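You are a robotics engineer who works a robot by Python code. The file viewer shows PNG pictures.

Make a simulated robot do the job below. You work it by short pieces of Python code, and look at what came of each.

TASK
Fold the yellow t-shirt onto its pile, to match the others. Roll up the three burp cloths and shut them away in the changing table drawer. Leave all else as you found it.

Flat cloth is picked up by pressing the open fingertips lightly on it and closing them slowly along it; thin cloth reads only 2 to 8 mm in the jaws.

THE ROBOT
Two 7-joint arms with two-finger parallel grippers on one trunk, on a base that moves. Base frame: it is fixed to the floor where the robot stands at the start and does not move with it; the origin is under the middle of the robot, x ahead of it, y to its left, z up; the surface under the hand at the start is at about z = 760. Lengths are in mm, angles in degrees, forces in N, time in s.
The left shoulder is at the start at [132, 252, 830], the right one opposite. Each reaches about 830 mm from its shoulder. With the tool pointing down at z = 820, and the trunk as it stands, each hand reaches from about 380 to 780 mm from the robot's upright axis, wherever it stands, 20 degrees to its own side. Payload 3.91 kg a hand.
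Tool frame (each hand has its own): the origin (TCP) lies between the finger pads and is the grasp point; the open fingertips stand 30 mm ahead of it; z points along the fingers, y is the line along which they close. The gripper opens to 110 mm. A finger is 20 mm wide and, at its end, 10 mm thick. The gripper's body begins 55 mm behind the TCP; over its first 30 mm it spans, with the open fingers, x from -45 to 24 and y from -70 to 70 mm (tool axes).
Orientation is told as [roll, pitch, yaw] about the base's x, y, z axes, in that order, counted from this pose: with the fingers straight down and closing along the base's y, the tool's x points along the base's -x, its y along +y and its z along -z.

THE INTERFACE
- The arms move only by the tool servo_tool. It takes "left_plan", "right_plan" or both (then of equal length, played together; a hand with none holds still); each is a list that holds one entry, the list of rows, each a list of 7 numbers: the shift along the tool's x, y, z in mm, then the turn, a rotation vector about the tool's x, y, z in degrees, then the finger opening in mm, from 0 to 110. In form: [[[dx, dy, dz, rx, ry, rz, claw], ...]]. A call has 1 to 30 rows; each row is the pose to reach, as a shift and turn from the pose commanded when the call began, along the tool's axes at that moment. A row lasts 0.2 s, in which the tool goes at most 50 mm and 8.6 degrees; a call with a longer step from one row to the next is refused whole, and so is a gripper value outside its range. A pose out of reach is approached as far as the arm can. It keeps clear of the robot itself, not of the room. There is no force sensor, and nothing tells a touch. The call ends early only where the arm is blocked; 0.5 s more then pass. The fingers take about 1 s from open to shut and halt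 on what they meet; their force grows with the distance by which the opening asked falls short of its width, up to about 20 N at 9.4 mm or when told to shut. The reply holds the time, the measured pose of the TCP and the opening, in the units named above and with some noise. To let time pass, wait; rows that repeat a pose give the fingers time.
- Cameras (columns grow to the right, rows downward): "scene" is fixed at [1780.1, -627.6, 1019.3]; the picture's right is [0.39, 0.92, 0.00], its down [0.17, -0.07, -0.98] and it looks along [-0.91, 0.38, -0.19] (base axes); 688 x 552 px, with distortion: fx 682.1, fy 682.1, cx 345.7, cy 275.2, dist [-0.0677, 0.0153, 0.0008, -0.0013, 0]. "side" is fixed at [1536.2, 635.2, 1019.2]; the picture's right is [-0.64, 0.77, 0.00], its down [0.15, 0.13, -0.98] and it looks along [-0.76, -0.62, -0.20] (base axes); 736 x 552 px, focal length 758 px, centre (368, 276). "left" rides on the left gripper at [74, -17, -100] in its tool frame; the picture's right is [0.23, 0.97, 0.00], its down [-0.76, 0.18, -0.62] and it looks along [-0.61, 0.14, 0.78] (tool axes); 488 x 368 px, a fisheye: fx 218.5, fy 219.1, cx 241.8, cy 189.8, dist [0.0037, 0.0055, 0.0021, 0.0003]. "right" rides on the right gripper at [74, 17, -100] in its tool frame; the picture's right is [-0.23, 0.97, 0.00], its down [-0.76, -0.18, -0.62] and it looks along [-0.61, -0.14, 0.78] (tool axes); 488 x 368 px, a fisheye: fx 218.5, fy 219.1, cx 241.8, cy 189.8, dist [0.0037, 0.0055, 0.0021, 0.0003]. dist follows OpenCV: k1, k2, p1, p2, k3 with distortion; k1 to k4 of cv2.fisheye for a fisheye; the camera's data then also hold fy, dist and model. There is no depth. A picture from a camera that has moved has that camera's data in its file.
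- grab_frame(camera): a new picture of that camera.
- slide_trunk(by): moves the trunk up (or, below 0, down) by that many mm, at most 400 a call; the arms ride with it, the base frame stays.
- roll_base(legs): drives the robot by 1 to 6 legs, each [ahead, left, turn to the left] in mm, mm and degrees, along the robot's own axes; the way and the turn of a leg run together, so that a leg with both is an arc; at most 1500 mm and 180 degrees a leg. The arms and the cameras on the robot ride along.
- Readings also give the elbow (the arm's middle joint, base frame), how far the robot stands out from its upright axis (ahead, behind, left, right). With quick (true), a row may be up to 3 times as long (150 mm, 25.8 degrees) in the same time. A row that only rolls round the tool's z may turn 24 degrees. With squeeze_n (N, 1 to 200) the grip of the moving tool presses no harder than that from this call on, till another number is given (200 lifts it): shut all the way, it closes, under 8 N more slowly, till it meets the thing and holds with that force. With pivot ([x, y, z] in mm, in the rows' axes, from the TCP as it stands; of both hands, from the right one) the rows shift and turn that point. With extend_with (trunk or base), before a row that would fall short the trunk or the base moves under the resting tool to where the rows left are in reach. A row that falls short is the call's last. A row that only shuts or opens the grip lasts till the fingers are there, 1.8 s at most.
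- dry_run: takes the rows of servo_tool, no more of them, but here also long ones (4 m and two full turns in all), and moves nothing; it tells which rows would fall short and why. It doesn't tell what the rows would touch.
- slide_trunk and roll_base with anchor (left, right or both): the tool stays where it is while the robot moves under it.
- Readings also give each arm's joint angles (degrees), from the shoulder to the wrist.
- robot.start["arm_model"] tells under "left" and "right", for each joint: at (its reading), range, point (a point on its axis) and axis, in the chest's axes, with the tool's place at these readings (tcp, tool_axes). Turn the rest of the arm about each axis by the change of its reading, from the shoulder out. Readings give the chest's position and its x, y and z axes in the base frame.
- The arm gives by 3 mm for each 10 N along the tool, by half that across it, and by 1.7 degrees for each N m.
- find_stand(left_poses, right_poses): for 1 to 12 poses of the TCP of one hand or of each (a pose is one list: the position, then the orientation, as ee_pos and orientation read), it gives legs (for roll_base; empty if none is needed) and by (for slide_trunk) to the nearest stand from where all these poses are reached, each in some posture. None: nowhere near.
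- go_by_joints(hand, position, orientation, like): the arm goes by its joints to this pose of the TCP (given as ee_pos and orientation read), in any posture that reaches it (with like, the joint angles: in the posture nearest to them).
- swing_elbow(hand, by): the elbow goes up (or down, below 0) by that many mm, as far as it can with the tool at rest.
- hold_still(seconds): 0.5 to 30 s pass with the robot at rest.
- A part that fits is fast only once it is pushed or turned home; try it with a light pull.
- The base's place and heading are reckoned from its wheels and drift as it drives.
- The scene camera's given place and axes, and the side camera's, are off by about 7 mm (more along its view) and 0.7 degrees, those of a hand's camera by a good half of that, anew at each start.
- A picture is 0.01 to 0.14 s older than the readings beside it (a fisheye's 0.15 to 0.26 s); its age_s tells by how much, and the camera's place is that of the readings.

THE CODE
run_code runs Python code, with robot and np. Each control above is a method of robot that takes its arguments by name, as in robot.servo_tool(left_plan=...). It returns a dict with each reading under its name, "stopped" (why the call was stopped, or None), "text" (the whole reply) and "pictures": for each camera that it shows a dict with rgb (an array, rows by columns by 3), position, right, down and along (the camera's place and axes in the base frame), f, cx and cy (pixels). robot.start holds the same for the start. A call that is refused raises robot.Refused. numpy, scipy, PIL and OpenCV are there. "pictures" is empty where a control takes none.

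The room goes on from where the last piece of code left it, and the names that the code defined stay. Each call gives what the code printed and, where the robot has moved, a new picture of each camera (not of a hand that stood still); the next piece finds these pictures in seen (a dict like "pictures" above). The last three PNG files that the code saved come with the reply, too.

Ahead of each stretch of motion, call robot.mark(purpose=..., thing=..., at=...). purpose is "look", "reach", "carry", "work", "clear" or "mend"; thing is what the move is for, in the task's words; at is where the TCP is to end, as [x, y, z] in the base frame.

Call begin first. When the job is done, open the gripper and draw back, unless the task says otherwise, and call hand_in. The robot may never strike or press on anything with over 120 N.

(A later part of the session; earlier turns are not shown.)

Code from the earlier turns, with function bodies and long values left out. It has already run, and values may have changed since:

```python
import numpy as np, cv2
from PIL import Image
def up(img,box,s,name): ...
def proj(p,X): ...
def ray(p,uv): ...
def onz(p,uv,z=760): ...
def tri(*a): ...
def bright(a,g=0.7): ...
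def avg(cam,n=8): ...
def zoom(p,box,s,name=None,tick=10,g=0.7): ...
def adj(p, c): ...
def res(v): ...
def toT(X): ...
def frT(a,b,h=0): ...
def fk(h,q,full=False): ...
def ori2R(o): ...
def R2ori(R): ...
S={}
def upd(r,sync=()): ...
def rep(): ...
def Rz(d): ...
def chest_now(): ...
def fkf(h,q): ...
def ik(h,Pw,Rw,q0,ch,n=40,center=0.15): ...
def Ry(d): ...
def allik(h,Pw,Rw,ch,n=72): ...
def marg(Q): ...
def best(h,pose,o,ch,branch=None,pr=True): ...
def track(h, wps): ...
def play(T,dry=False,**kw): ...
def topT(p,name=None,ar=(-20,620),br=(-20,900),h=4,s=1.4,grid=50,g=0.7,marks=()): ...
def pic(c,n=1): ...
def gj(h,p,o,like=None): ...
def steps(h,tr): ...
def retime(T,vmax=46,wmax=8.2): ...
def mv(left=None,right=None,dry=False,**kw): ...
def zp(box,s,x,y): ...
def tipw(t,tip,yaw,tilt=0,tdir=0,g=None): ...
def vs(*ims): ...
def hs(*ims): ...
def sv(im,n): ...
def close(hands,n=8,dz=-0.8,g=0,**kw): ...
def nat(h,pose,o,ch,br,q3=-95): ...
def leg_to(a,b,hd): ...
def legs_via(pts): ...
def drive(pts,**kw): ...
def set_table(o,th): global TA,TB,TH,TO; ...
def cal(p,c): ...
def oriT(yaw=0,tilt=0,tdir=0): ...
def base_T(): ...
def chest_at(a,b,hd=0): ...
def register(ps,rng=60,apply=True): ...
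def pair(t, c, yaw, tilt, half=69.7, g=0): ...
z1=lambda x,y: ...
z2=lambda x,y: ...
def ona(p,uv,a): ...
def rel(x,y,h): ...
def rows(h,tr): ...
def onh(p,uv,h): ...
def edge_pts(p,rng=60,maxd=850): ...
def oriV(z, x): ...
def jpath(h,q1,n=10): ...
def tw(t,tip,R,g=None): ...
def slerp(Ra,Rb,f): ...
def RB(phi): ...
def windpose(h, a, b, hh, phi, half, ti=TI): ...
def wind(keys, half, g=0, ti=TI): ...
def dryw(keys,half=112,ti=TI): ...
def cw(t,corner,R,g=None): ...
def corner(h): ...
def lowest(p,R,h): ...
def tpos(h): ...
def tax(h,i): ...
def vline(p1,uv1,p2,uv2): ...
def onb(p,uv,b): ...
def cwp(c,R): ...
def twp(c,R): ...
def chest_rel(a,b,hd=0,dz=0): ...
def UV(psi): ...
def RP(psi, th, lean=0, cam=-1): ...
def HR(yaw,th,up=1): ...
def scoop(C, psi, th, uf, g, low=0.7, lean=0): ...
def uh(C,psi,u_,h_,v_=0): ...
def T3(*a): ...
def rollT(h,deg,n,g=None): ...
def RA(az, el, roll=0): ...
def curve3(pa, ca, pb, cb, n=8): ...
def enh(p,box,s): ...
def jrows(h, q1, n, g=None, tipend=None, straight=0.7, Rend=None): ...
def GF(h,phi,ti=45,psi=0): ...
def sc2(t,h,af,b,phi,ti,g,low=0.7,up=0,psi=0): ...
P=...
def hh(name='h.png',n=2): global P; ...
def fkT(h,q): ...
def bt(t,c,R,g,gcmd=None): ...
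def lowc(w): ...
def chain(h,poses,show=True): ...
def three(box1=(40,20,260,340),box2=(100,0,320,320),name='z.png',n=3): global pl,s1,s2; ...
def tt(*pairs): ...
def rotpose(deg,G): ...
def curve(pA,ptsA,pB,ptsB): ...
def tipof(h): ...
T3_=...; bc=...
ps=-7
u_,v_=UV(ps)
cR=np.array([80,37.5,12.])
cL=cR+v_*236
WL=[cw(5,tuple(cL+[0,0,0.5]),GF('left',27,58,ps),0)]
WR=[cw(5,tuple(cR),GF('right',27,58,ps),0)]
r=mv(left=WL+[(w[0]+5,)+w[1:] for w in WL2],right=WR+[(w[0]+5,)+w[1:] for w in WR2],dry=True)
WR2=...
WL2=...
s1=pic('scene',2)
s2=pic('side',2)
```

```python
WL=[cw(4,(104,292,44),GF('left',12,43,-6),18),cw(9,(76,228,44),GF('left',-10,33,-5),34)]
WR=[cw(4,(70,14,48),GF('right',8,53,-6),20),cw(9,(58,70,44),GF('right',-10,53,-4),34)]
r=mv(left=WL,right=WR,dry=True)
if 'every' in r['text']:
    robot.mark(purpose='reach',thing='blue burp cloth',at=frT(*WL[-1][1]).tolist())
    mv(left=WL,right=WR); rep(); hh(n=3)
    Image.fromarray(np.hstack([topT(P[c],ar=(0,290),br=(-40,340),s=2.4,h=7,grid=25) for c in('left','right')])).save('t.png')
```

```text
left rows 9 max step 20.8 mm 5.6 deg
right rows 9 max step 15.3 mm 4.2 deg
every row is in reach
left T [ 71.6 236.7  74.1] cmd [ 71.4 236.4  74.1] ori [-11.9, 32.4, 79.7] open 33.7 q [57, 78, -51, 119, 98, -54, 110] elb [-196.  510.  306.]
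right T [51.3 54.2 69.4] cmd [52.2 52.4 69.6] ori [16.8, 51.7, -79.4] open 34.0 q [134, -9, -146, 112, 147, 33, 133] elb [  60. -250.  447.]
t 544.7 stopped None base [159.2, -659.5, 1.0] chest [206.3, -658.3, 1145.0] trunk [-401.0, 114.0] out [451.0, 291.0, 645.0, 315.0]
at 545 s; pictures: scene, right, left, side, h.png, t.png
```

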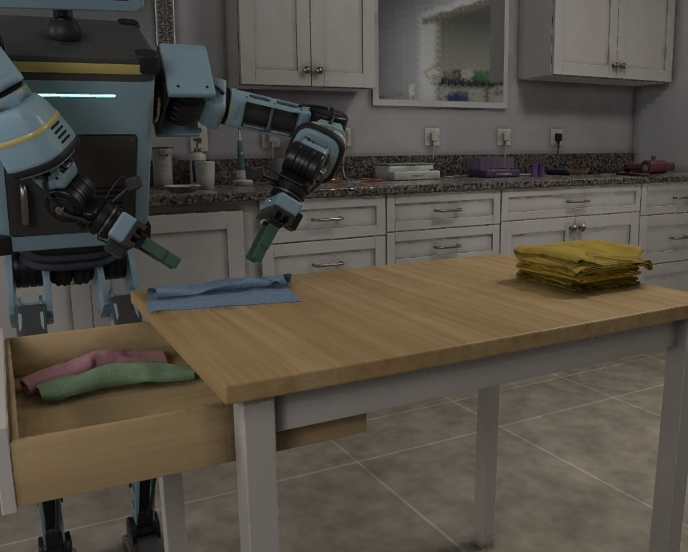

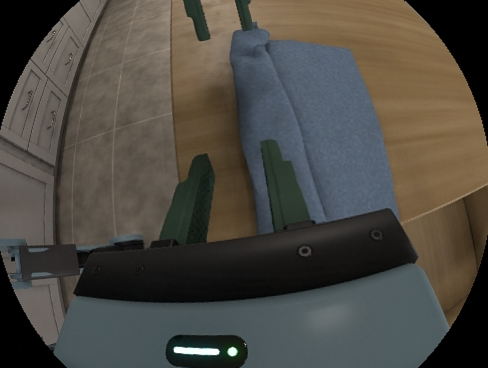

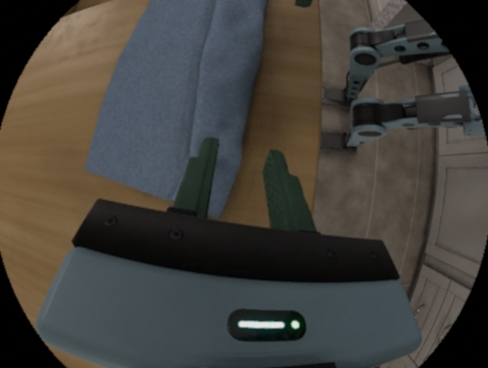

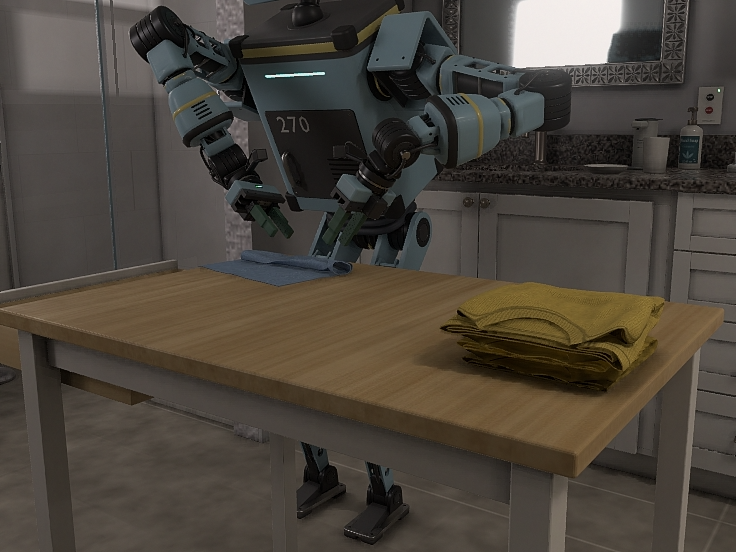

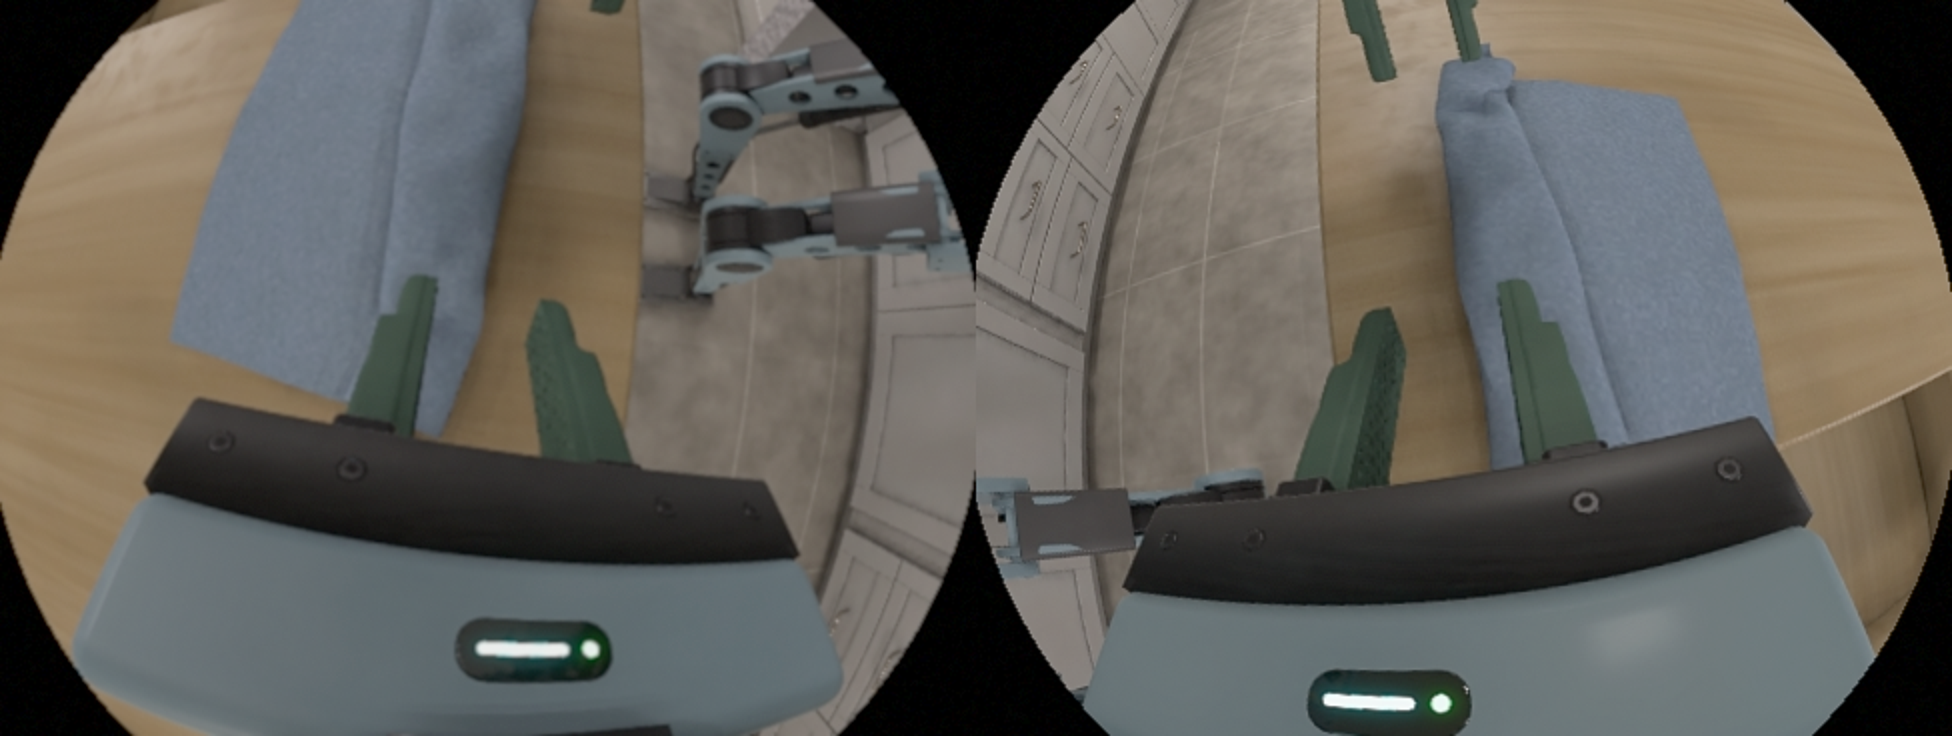

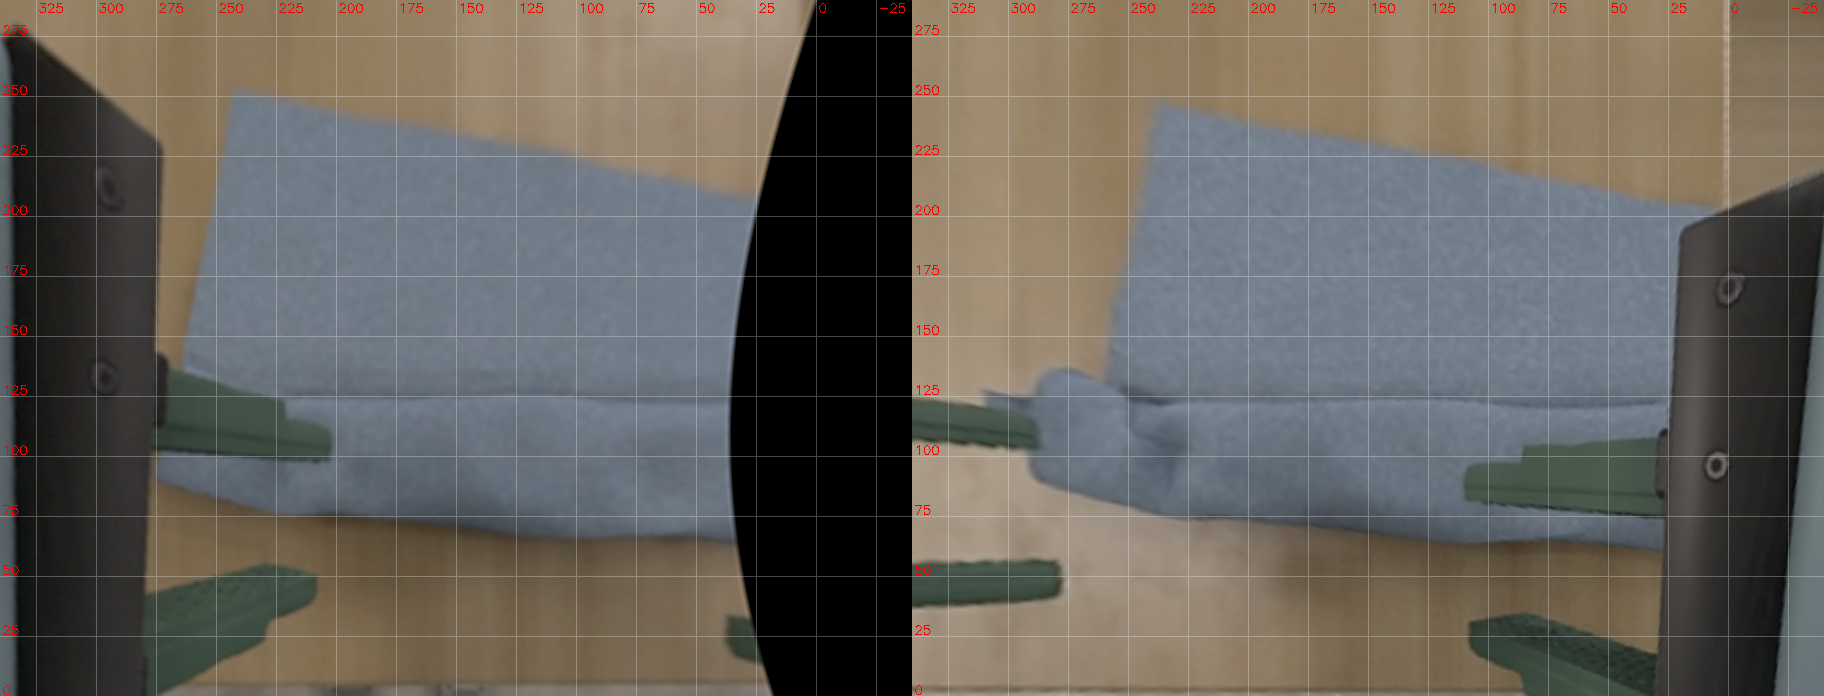

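```python
bb={'left':210,'right':84}; af={'left':96,'right':87}; ti={'left':32,'right':50}
def pinchW(bb,af,ti,psi=0):
    return {h:[sc2(3,h,af[h],bb[h],-20,ti[h],35,up=7,psi=psi),sc2(4,h,af[h],bb[h],-20,ti[h],35,up=1,psi=psi),sc2(6,h,af[h],bb[h],-20,ti[h],26,psi=psi),sc2(8,h,af[h],bb[h],-20,ti[h],16,psi=psi),sc2(10,h,af[h],bb[h],-20,ti[h],8,low=1.0,psi=psi),sc2(11,h,af[h],bb[h],-20,ti[h],5,low=1.2,psi=psi)[:3]+(0,)] for h in bb}
def flipW(bb,af,piv,ti,back,psi=0):
    W={}
    for h in bb:
        a0=af[h]-2; pv=piv[h]-back; r=piv[h]-a0+9
        W[h]=[cw(3,(a0-0.7*back,bb[h],0.44*r),GF(h,-13,ti[h],psi),0),cw(6,(pv-0.64*r,bb[h],0.86*r),GF(h,-2,ti[h],psi),0),cw(8,(pv-0.28*r,bb[h],1.0*r),GF(h,6,ti[h],psi),0),
              cw(11,(pv+0.3*r,bb[h],0.93*r),GF(h,14,ti[h],psi),0),cw(14,(pv+0.74*r,bb[h],0.6*r),GF(h,20,ti[h],psi),0),cw(16,(pv+0.92*r,bb[h],15),GF(h,22,ti[h],psi),0)]
    return W
W=pinchW(bb,af,ti,-3); W2=flipW(bb,af,{'left':124,'right':123},ti,18,-3)
r=mv(**{h:W[h]+[(w[0]+11,)+w[1:] for w in W2[h]] for h in bb},dry=True)
if 'every' in r['text']:
    robot.mark(purpose='reach',thing='blue burp cloth',at=frT(*W['left'][-1][1]).tolist())
    mv(**W); rep(); print(corner('left'),corner('right')); hh()
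```

```text
left rows 27 max step 13.7 mm 4.3 deg
right rows 27 max step 13.1 mm 4.4 deg
every row is in reach
left T [ 83.1 218.7  36.1] cmd [ 83.5 218.   34.4] ori [-23.3, 30.0, 76.1] open 1.9 q [52, 75, -54, 119, 83, -40, 114] elb [-194.  504.  286.]
right T [73.8 69.4 30.8] cmd [74.6 68.  30.8] ori [29.8, 45.8, -69.3] open 2.1 q [122, -6, -141, 104, 162, 32, 103] elb [  65. -262.  388.]
t 547.8 stopped None base [159.1, -659.4, 1.0] chest [204.0, -658.5, 1147.5] trunk [-401.0, 114.0] out [457.0, 290.0, 640.0, 313.0]
[ 93.2 210.7   7.2] [83.9 85.4  5.5]
at 548 s; pictures: scene, right, left, side, h.png
```

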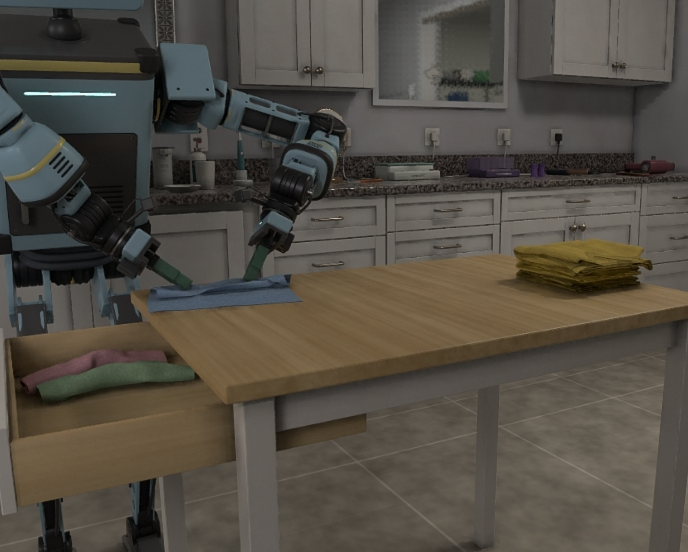

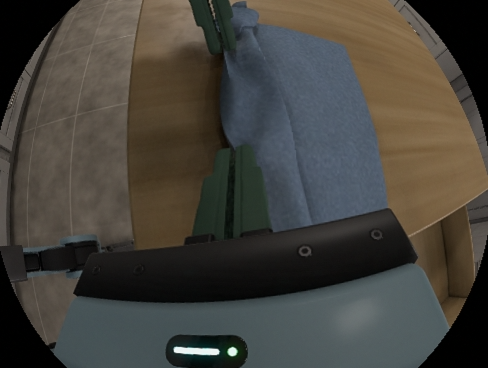

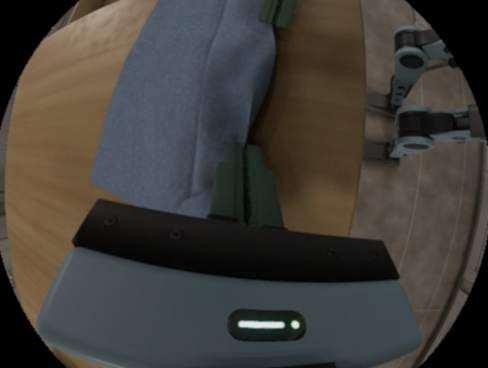

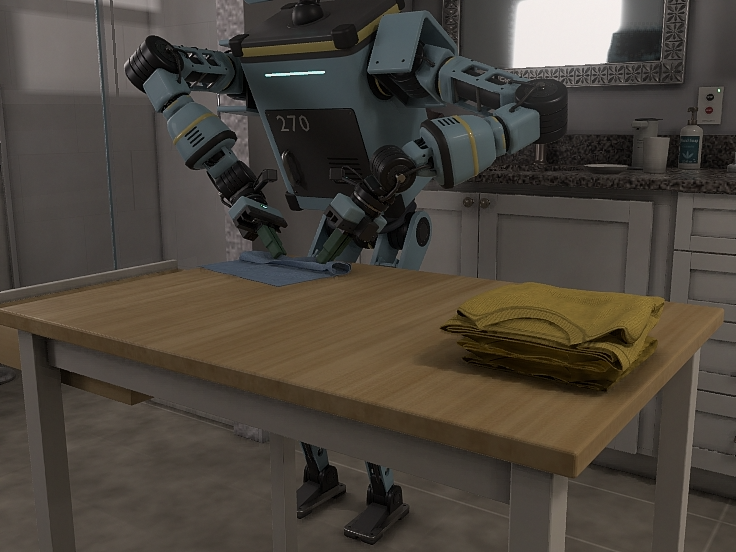

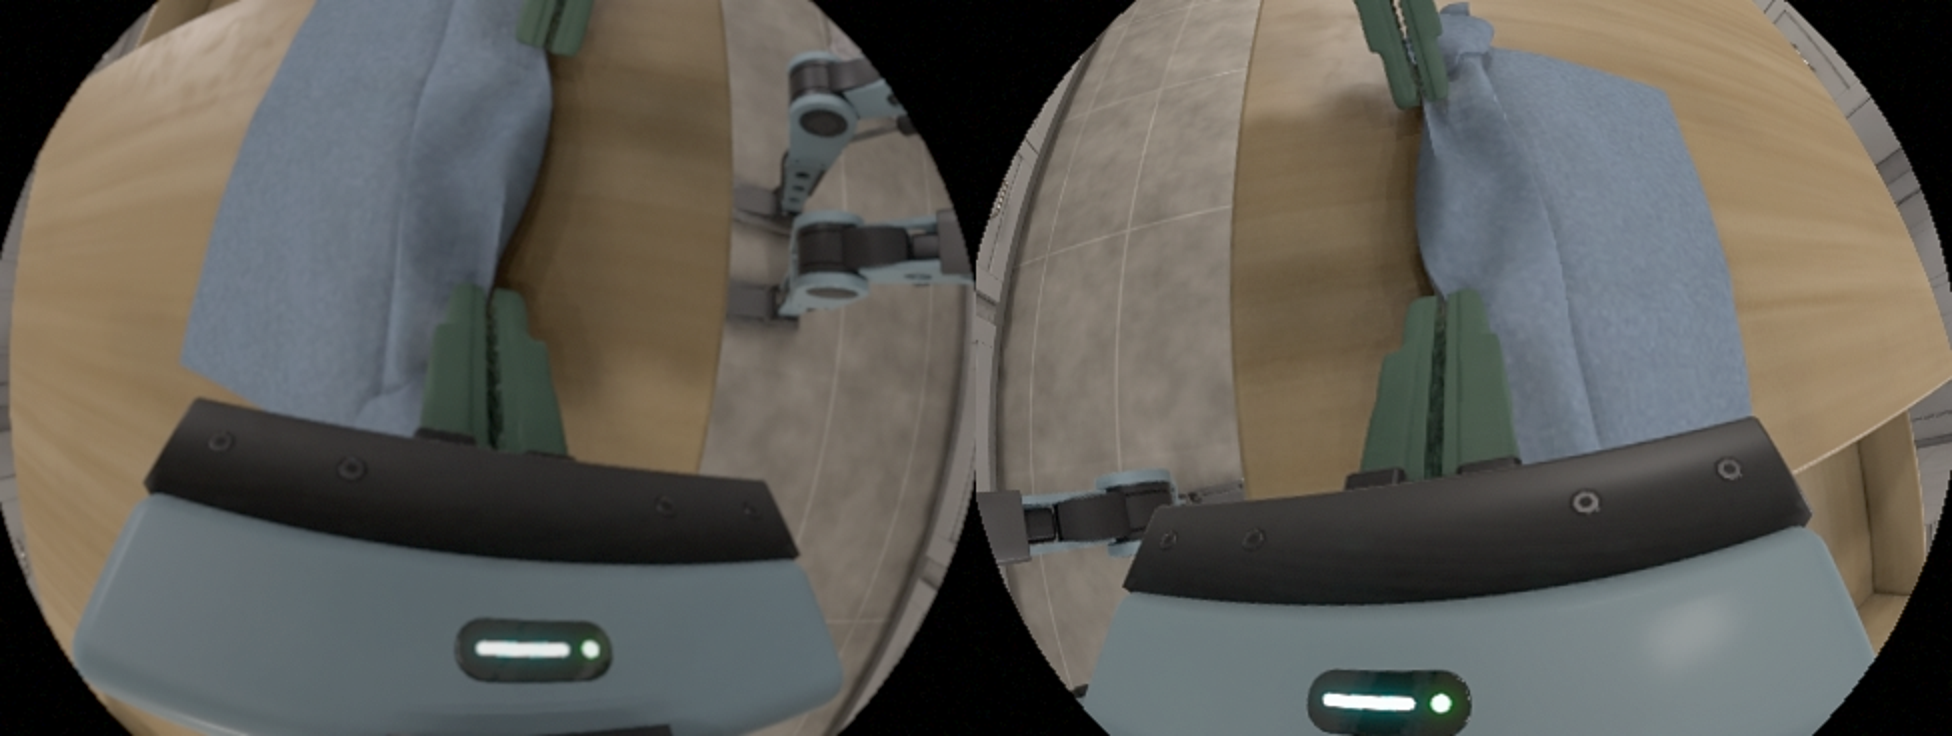

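```python
W2=flipW(bb,af,{'left':128,'right':126},ti,20,-3)
robot.mark(purpose='work',thing='blue burp cloth',at=frT(*W2['left'][-1][1]).tolist())
mv(**{h:W2[h][:3] for h in W2}); rep(); print(corner('left'),corner('right'))
hh(); s1=pic('scene',2); s2=pic('side',2)
Image.fromarray(np.hstack([zoom(s1,(120,230,310,340),5),zoom(s2,(180,210,370,320),5)])).save('z.png')
```

```text
left T [ 99.  218.1  74.2] cmd [ 99.6 217.2  73.6] ori [7.4, 31.9, 92.0] open 1.9 q [66, 64, -52, 107, 99, -75, 120] elb [-140.  479.  261.]
right T [94.6 69.1 76.4] cmd [93.9 67.3 76.8] ori [-9.0, 49.5, -98.7] open 2.1 q [123, 4, -130, 98, 158, 0, 121] elb [  73. -313.  393.]
t 549.9 stopped None base [159.2, -659.4, 1.0] chest [205.5, -658.2, 1144.7] trunk [-401.0, 114.0] out [500.0, 291.0, 619.0, 323.0]
[ 95.2 210.8  43.7] [92.7 85.7 49.6]
at 550 s; pictures: scene, right, left, side, h.png, z.png
```

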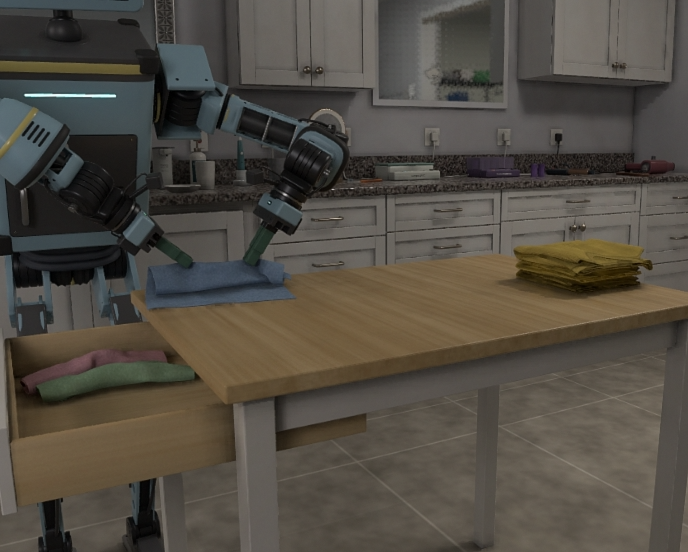

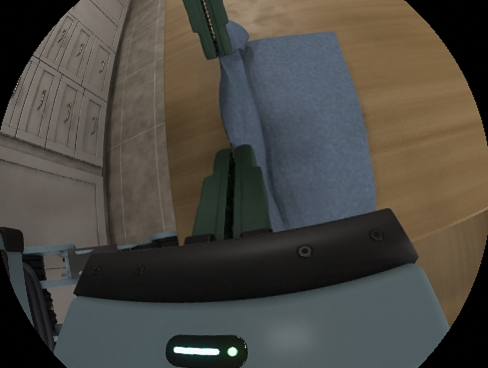

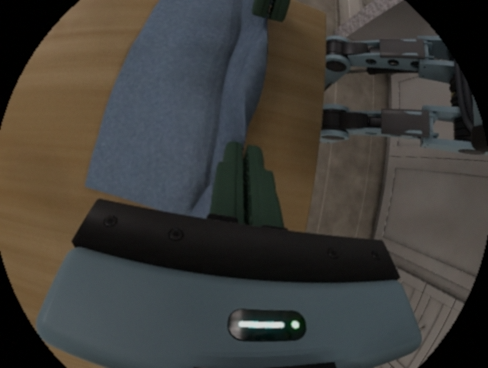

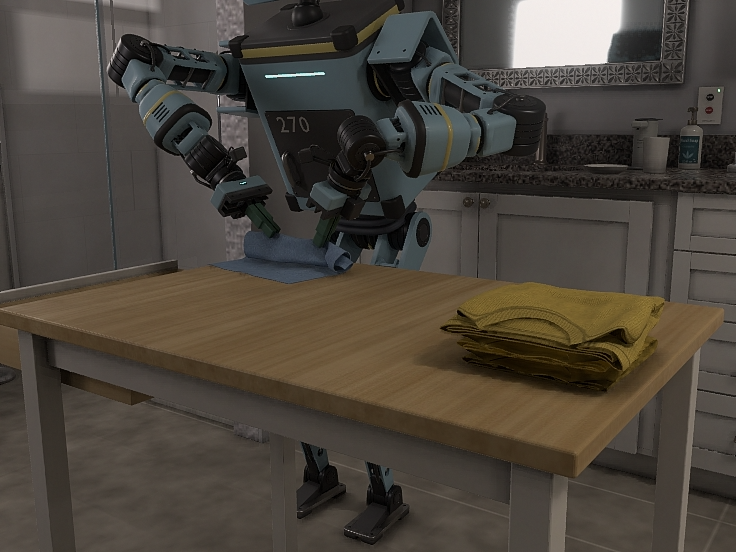

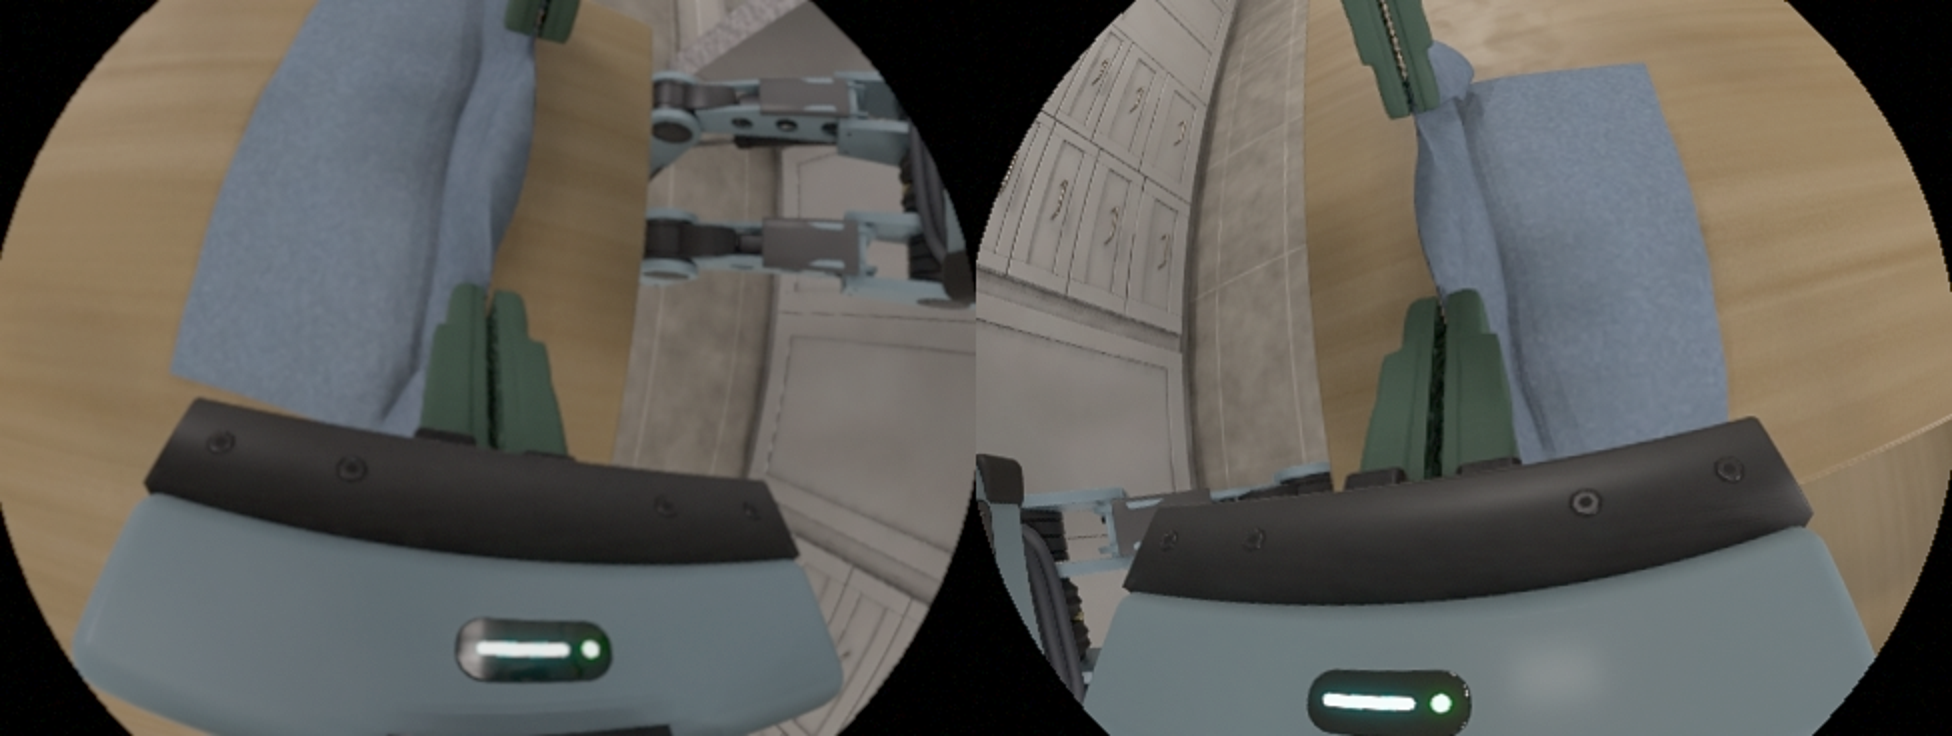

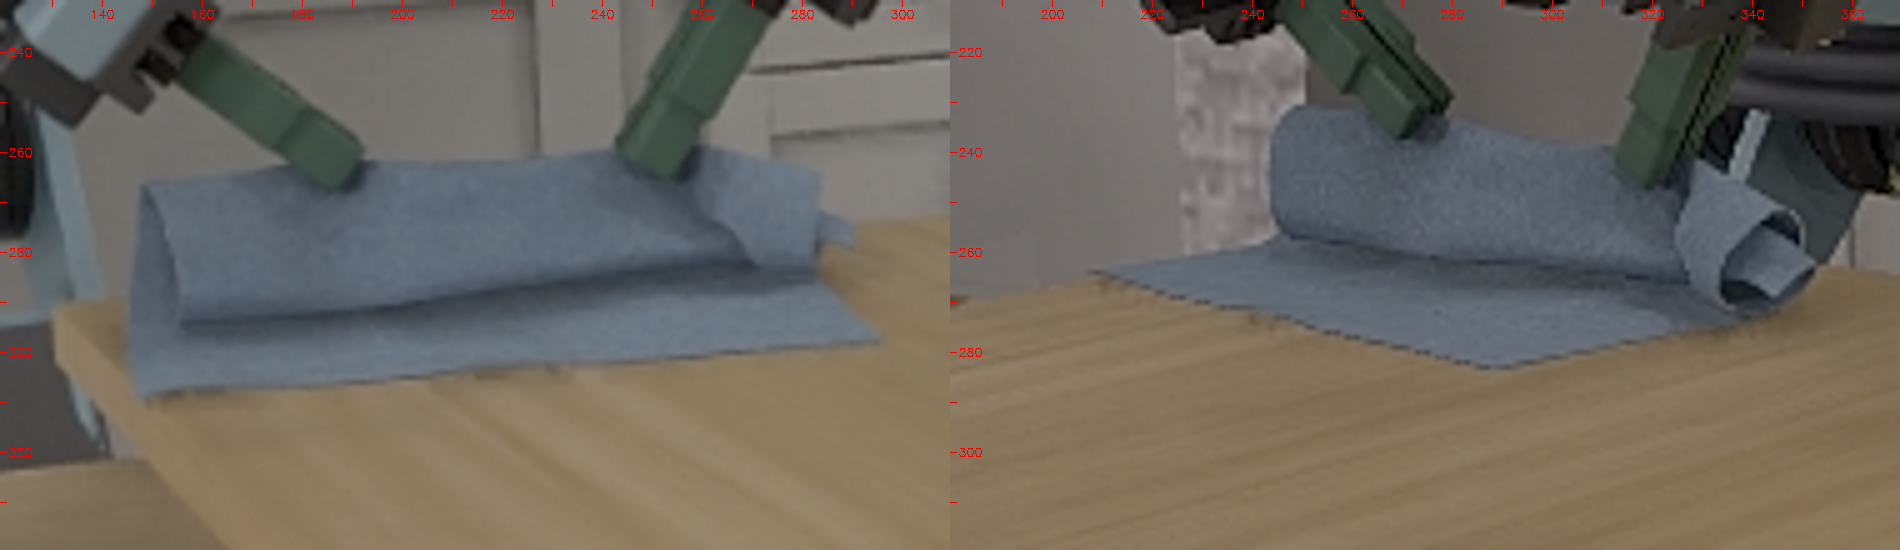

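```python
W3={h:[(w[0]-8,)+w[1:] for w in W2[h][3:]] for h in W2}
mv(**W3); cE={h:corner(h) for h in bb}; print(cE)
s1=pic('scene',2); s2=pic('side',2); A=np.hstack([zoom(s1,(120,230,310,340),5),zoom(s2,(180,210,370,320),5)])
def backW(cE,a1,psi=0): return {h:[cw(2,(cE[h][0]+2,bb[h],17),GF(h,22,ti[h],psi),12),cw(4,(cE[h][0]-1,bb[h],33),GF(h,17,ti[h],psi),18),cw(7,((cE[h][0]+a1)/2-3,bb[h],50),GF(h,0,ti[h],psi),30),cw(9,(a1,bb[h],46),GF(h,-10,ti[h],psi),36)] for h in bb}
W=backW(cE,108,-3)
robot.mark(purpose='reach',thing='blue burp cloth',at=frT(*W['left'][-1][1]).tolist())
mv(**W); rep()
hh(n=3); s1=pic('scene',2); s2=pic('side',2)
Image.fromarray(np.vstack([A,np.hstack([zoom(s1,(120,230,310,340),5),zoom(s2,(180,210,370,320),5)])])).save('z.png')
Image.fromarray(np.hstack([topT(P[c],ar=(0,290),br=(-40,340),s=2.4,h=8,grid=25) for c in('left','right')])).save('t.png')
```

```text
{'left': array([146.6, 209.6,  15.3]), 'right': array([150.4,  84.7,  14.7])}
left T [102.2 217.1  75.6] cmd [103.1 217.7  76.3] ori [-11.8, 31.3, 81.8] open 36.0 q [62, 71, -51, 116, 92, -58, 117] elb [-170.  497.  278.]
right T [101.7  69.7  72.4] cmd [102.5  67.7  72.5] ori [15.7, 48.9, -79.9] open 35.5 q [134, -8, -144, 102, 141, 21, 140] elb [  61. -251.  447.]
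t 554.4 stopped None base [159.2, -659.5, 1.0] chest [205.8, -657.5, 1142.6] trunk [-401.0, 114.0] out [478.0, 292.0, 635.0, 315.0]
at 554 s; pictures: scene, right, left, side, h.png, z.png, t.png
```

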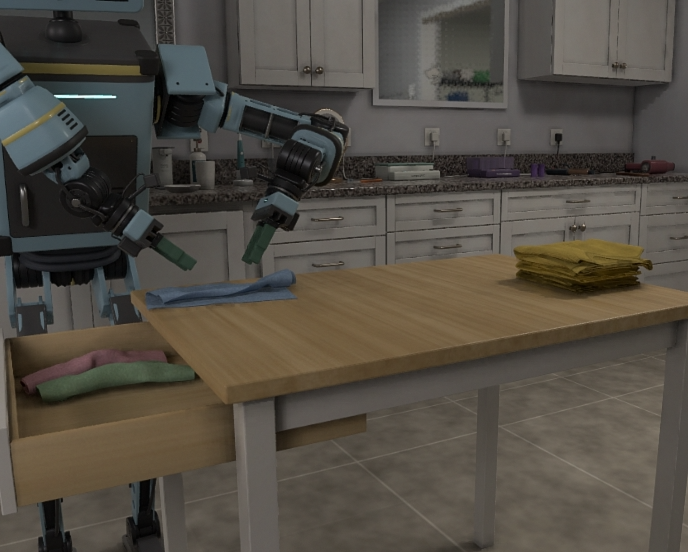

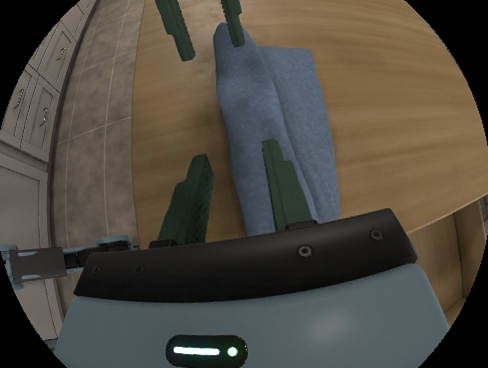

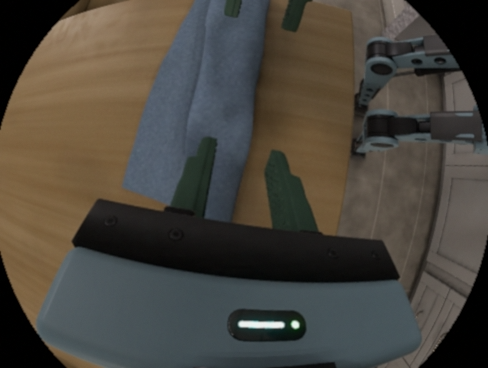

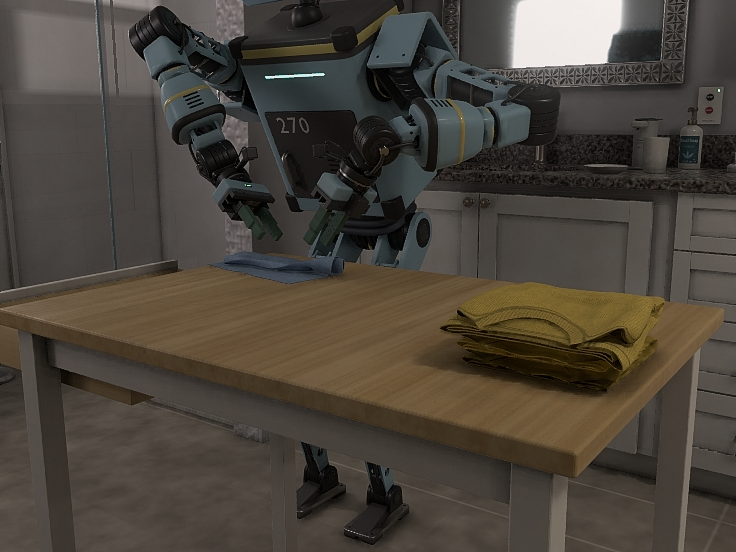

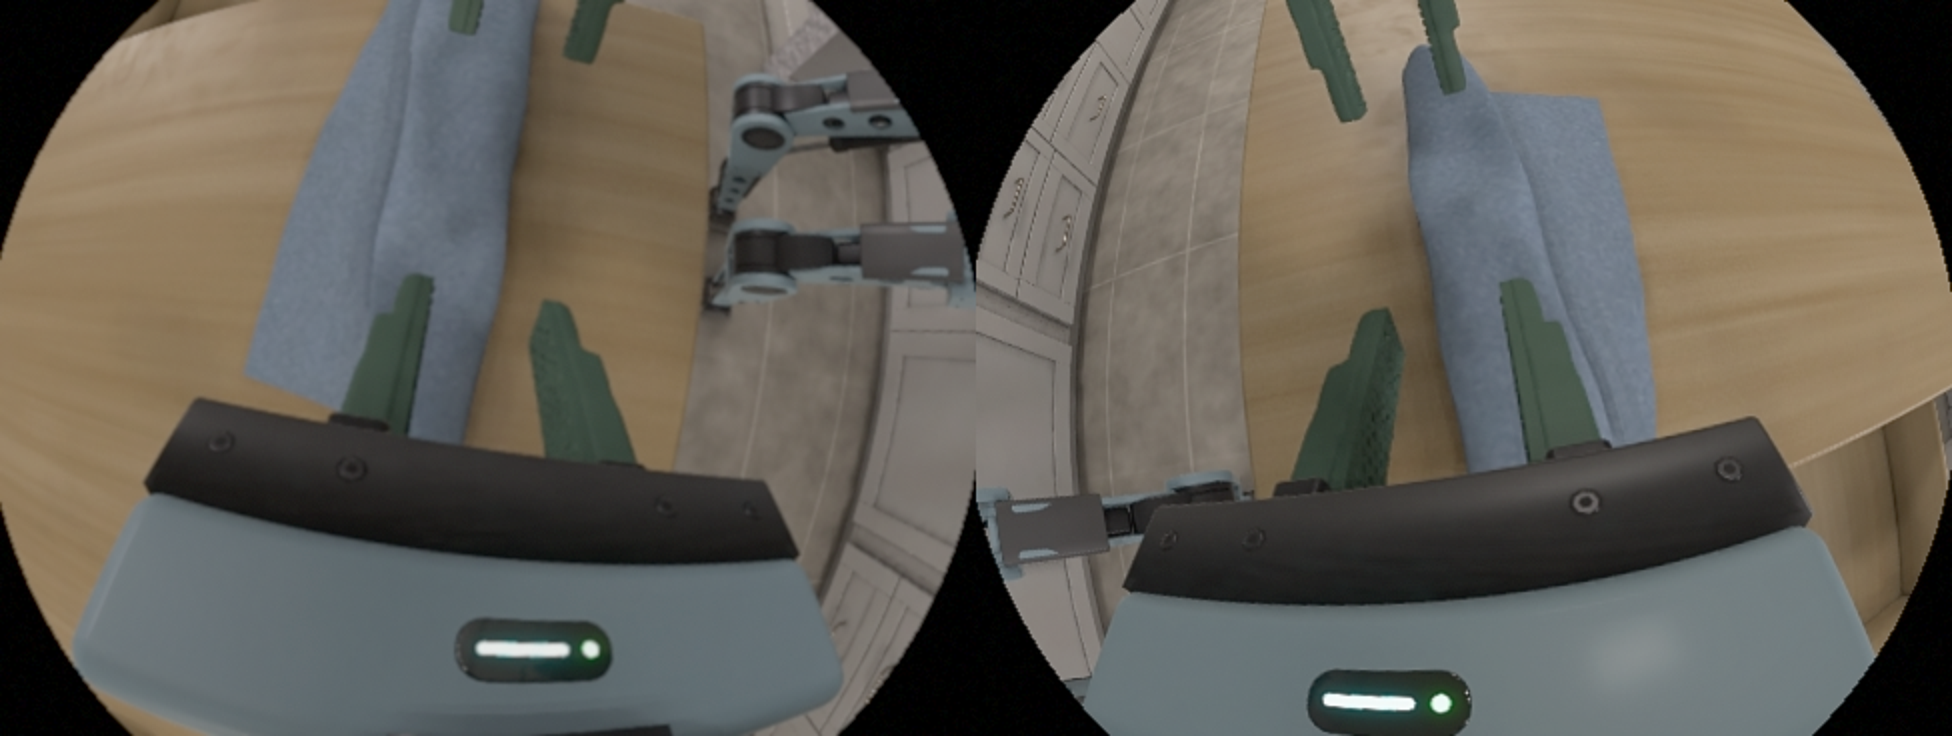

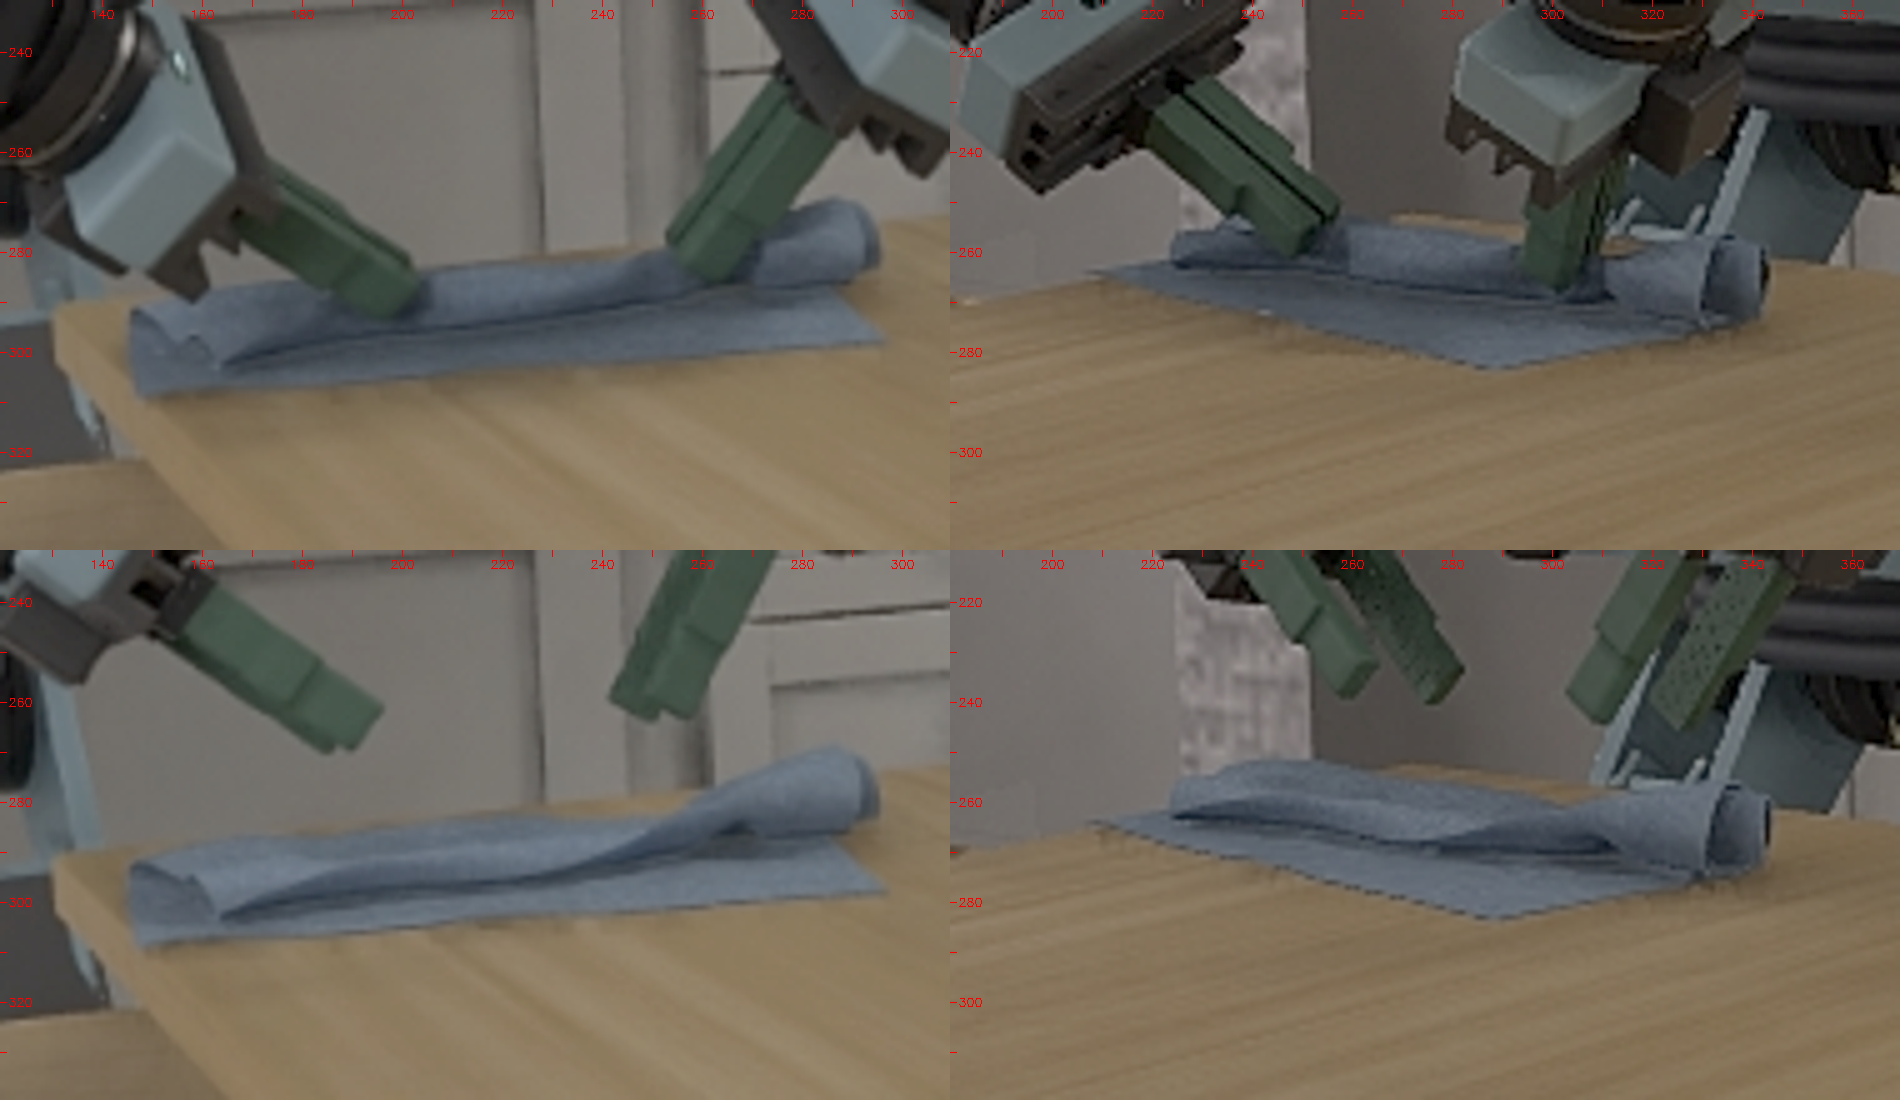

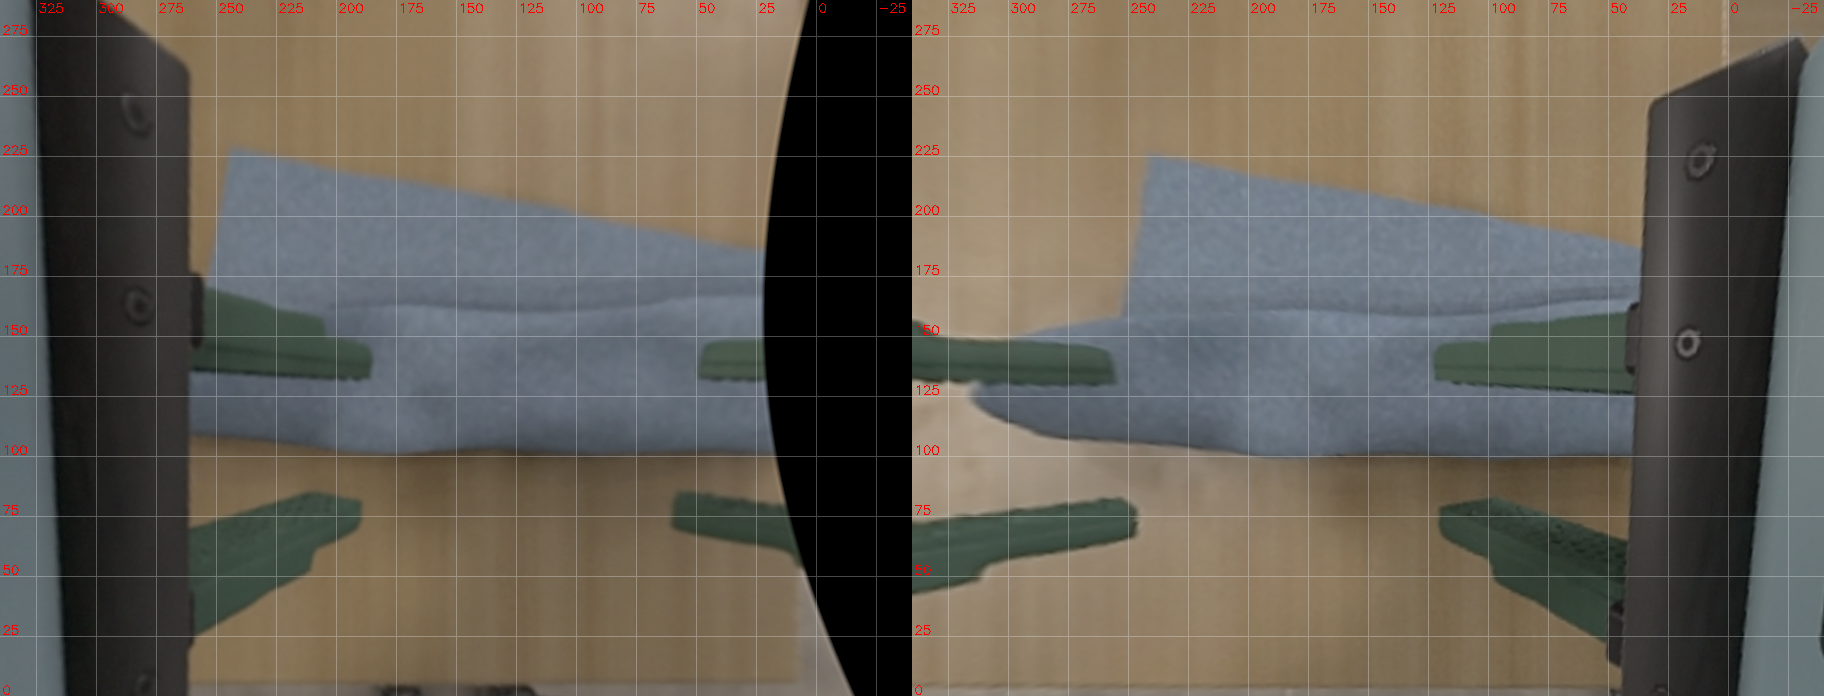

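```python
bb={'left':203,'right':76}; af={'left':125,'right':124}; ti={'left':32,'right':47}
W=pinchW(bb,af,ti,-1); W2=flipW(bb,af,{'left':160,'right':161},ti,20,-1)
r=mv(**{h:W[h]+[(w[0]+11,)+w[1:] for w in W2[h]] for h in bb},dry=True)
if 'every' in r['text']:
    robot.mark(purpose='reach',thing='blue burp cloth',at=frT(*W['left'][-1][1]).tolist())
    mv(**W); rep(); print(corner('left'),corner('right')); hh()
    if min(S['left_opening'],S['right_opening'])>1.5:
        robot.mark(purpose='work',thing='blue burp cloth',at=frT(*W2['left'][-1][1]).tolist())
        mv(**{h:W2[h][:3] for h in W2}); rep(); hh('h2.png'); s1=pic('scene',2); s2=pic('side',2)
        Image.fromarray(np.hstack([zoom(s1,(120,230,310,340),5),zoom(s2,(180,210,370,320),5)])).save('z.png')
```

```text
left rows 27 max step 12.5 mm 4.3 deg
right rows 27 max step 12.4 mm 4.4 deg
every row is in reach
left T [111.6 211.   34.7] cmd [112.3 210.6  34.4] ori [-23.1, 30.2, 78.1] open 0.0 q [55, 70, -54, 115, 81, -43, 116] elb [-176.  496.  269.]
right T [110.2  63.3  35.2] cmd [111.9  61.   31.6] ori [28.8, 43.2, -69.0] open 5.3 q [127, -10, -146, 99, 153, 26, 118] elb [  62. -239.  415.]
t 557.0 stopped None base [159.1, -659.4, 1.0] chest [203.8, -657.9, 1147.8] trunk [-401.0, 114.0] out [478.0, 290.0, 632.0, 316.0]
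[121.8 203.3   5.8] [120.1  78.3   9.2]
at 557 s; pictures: scene, right, left, side, h.png
```

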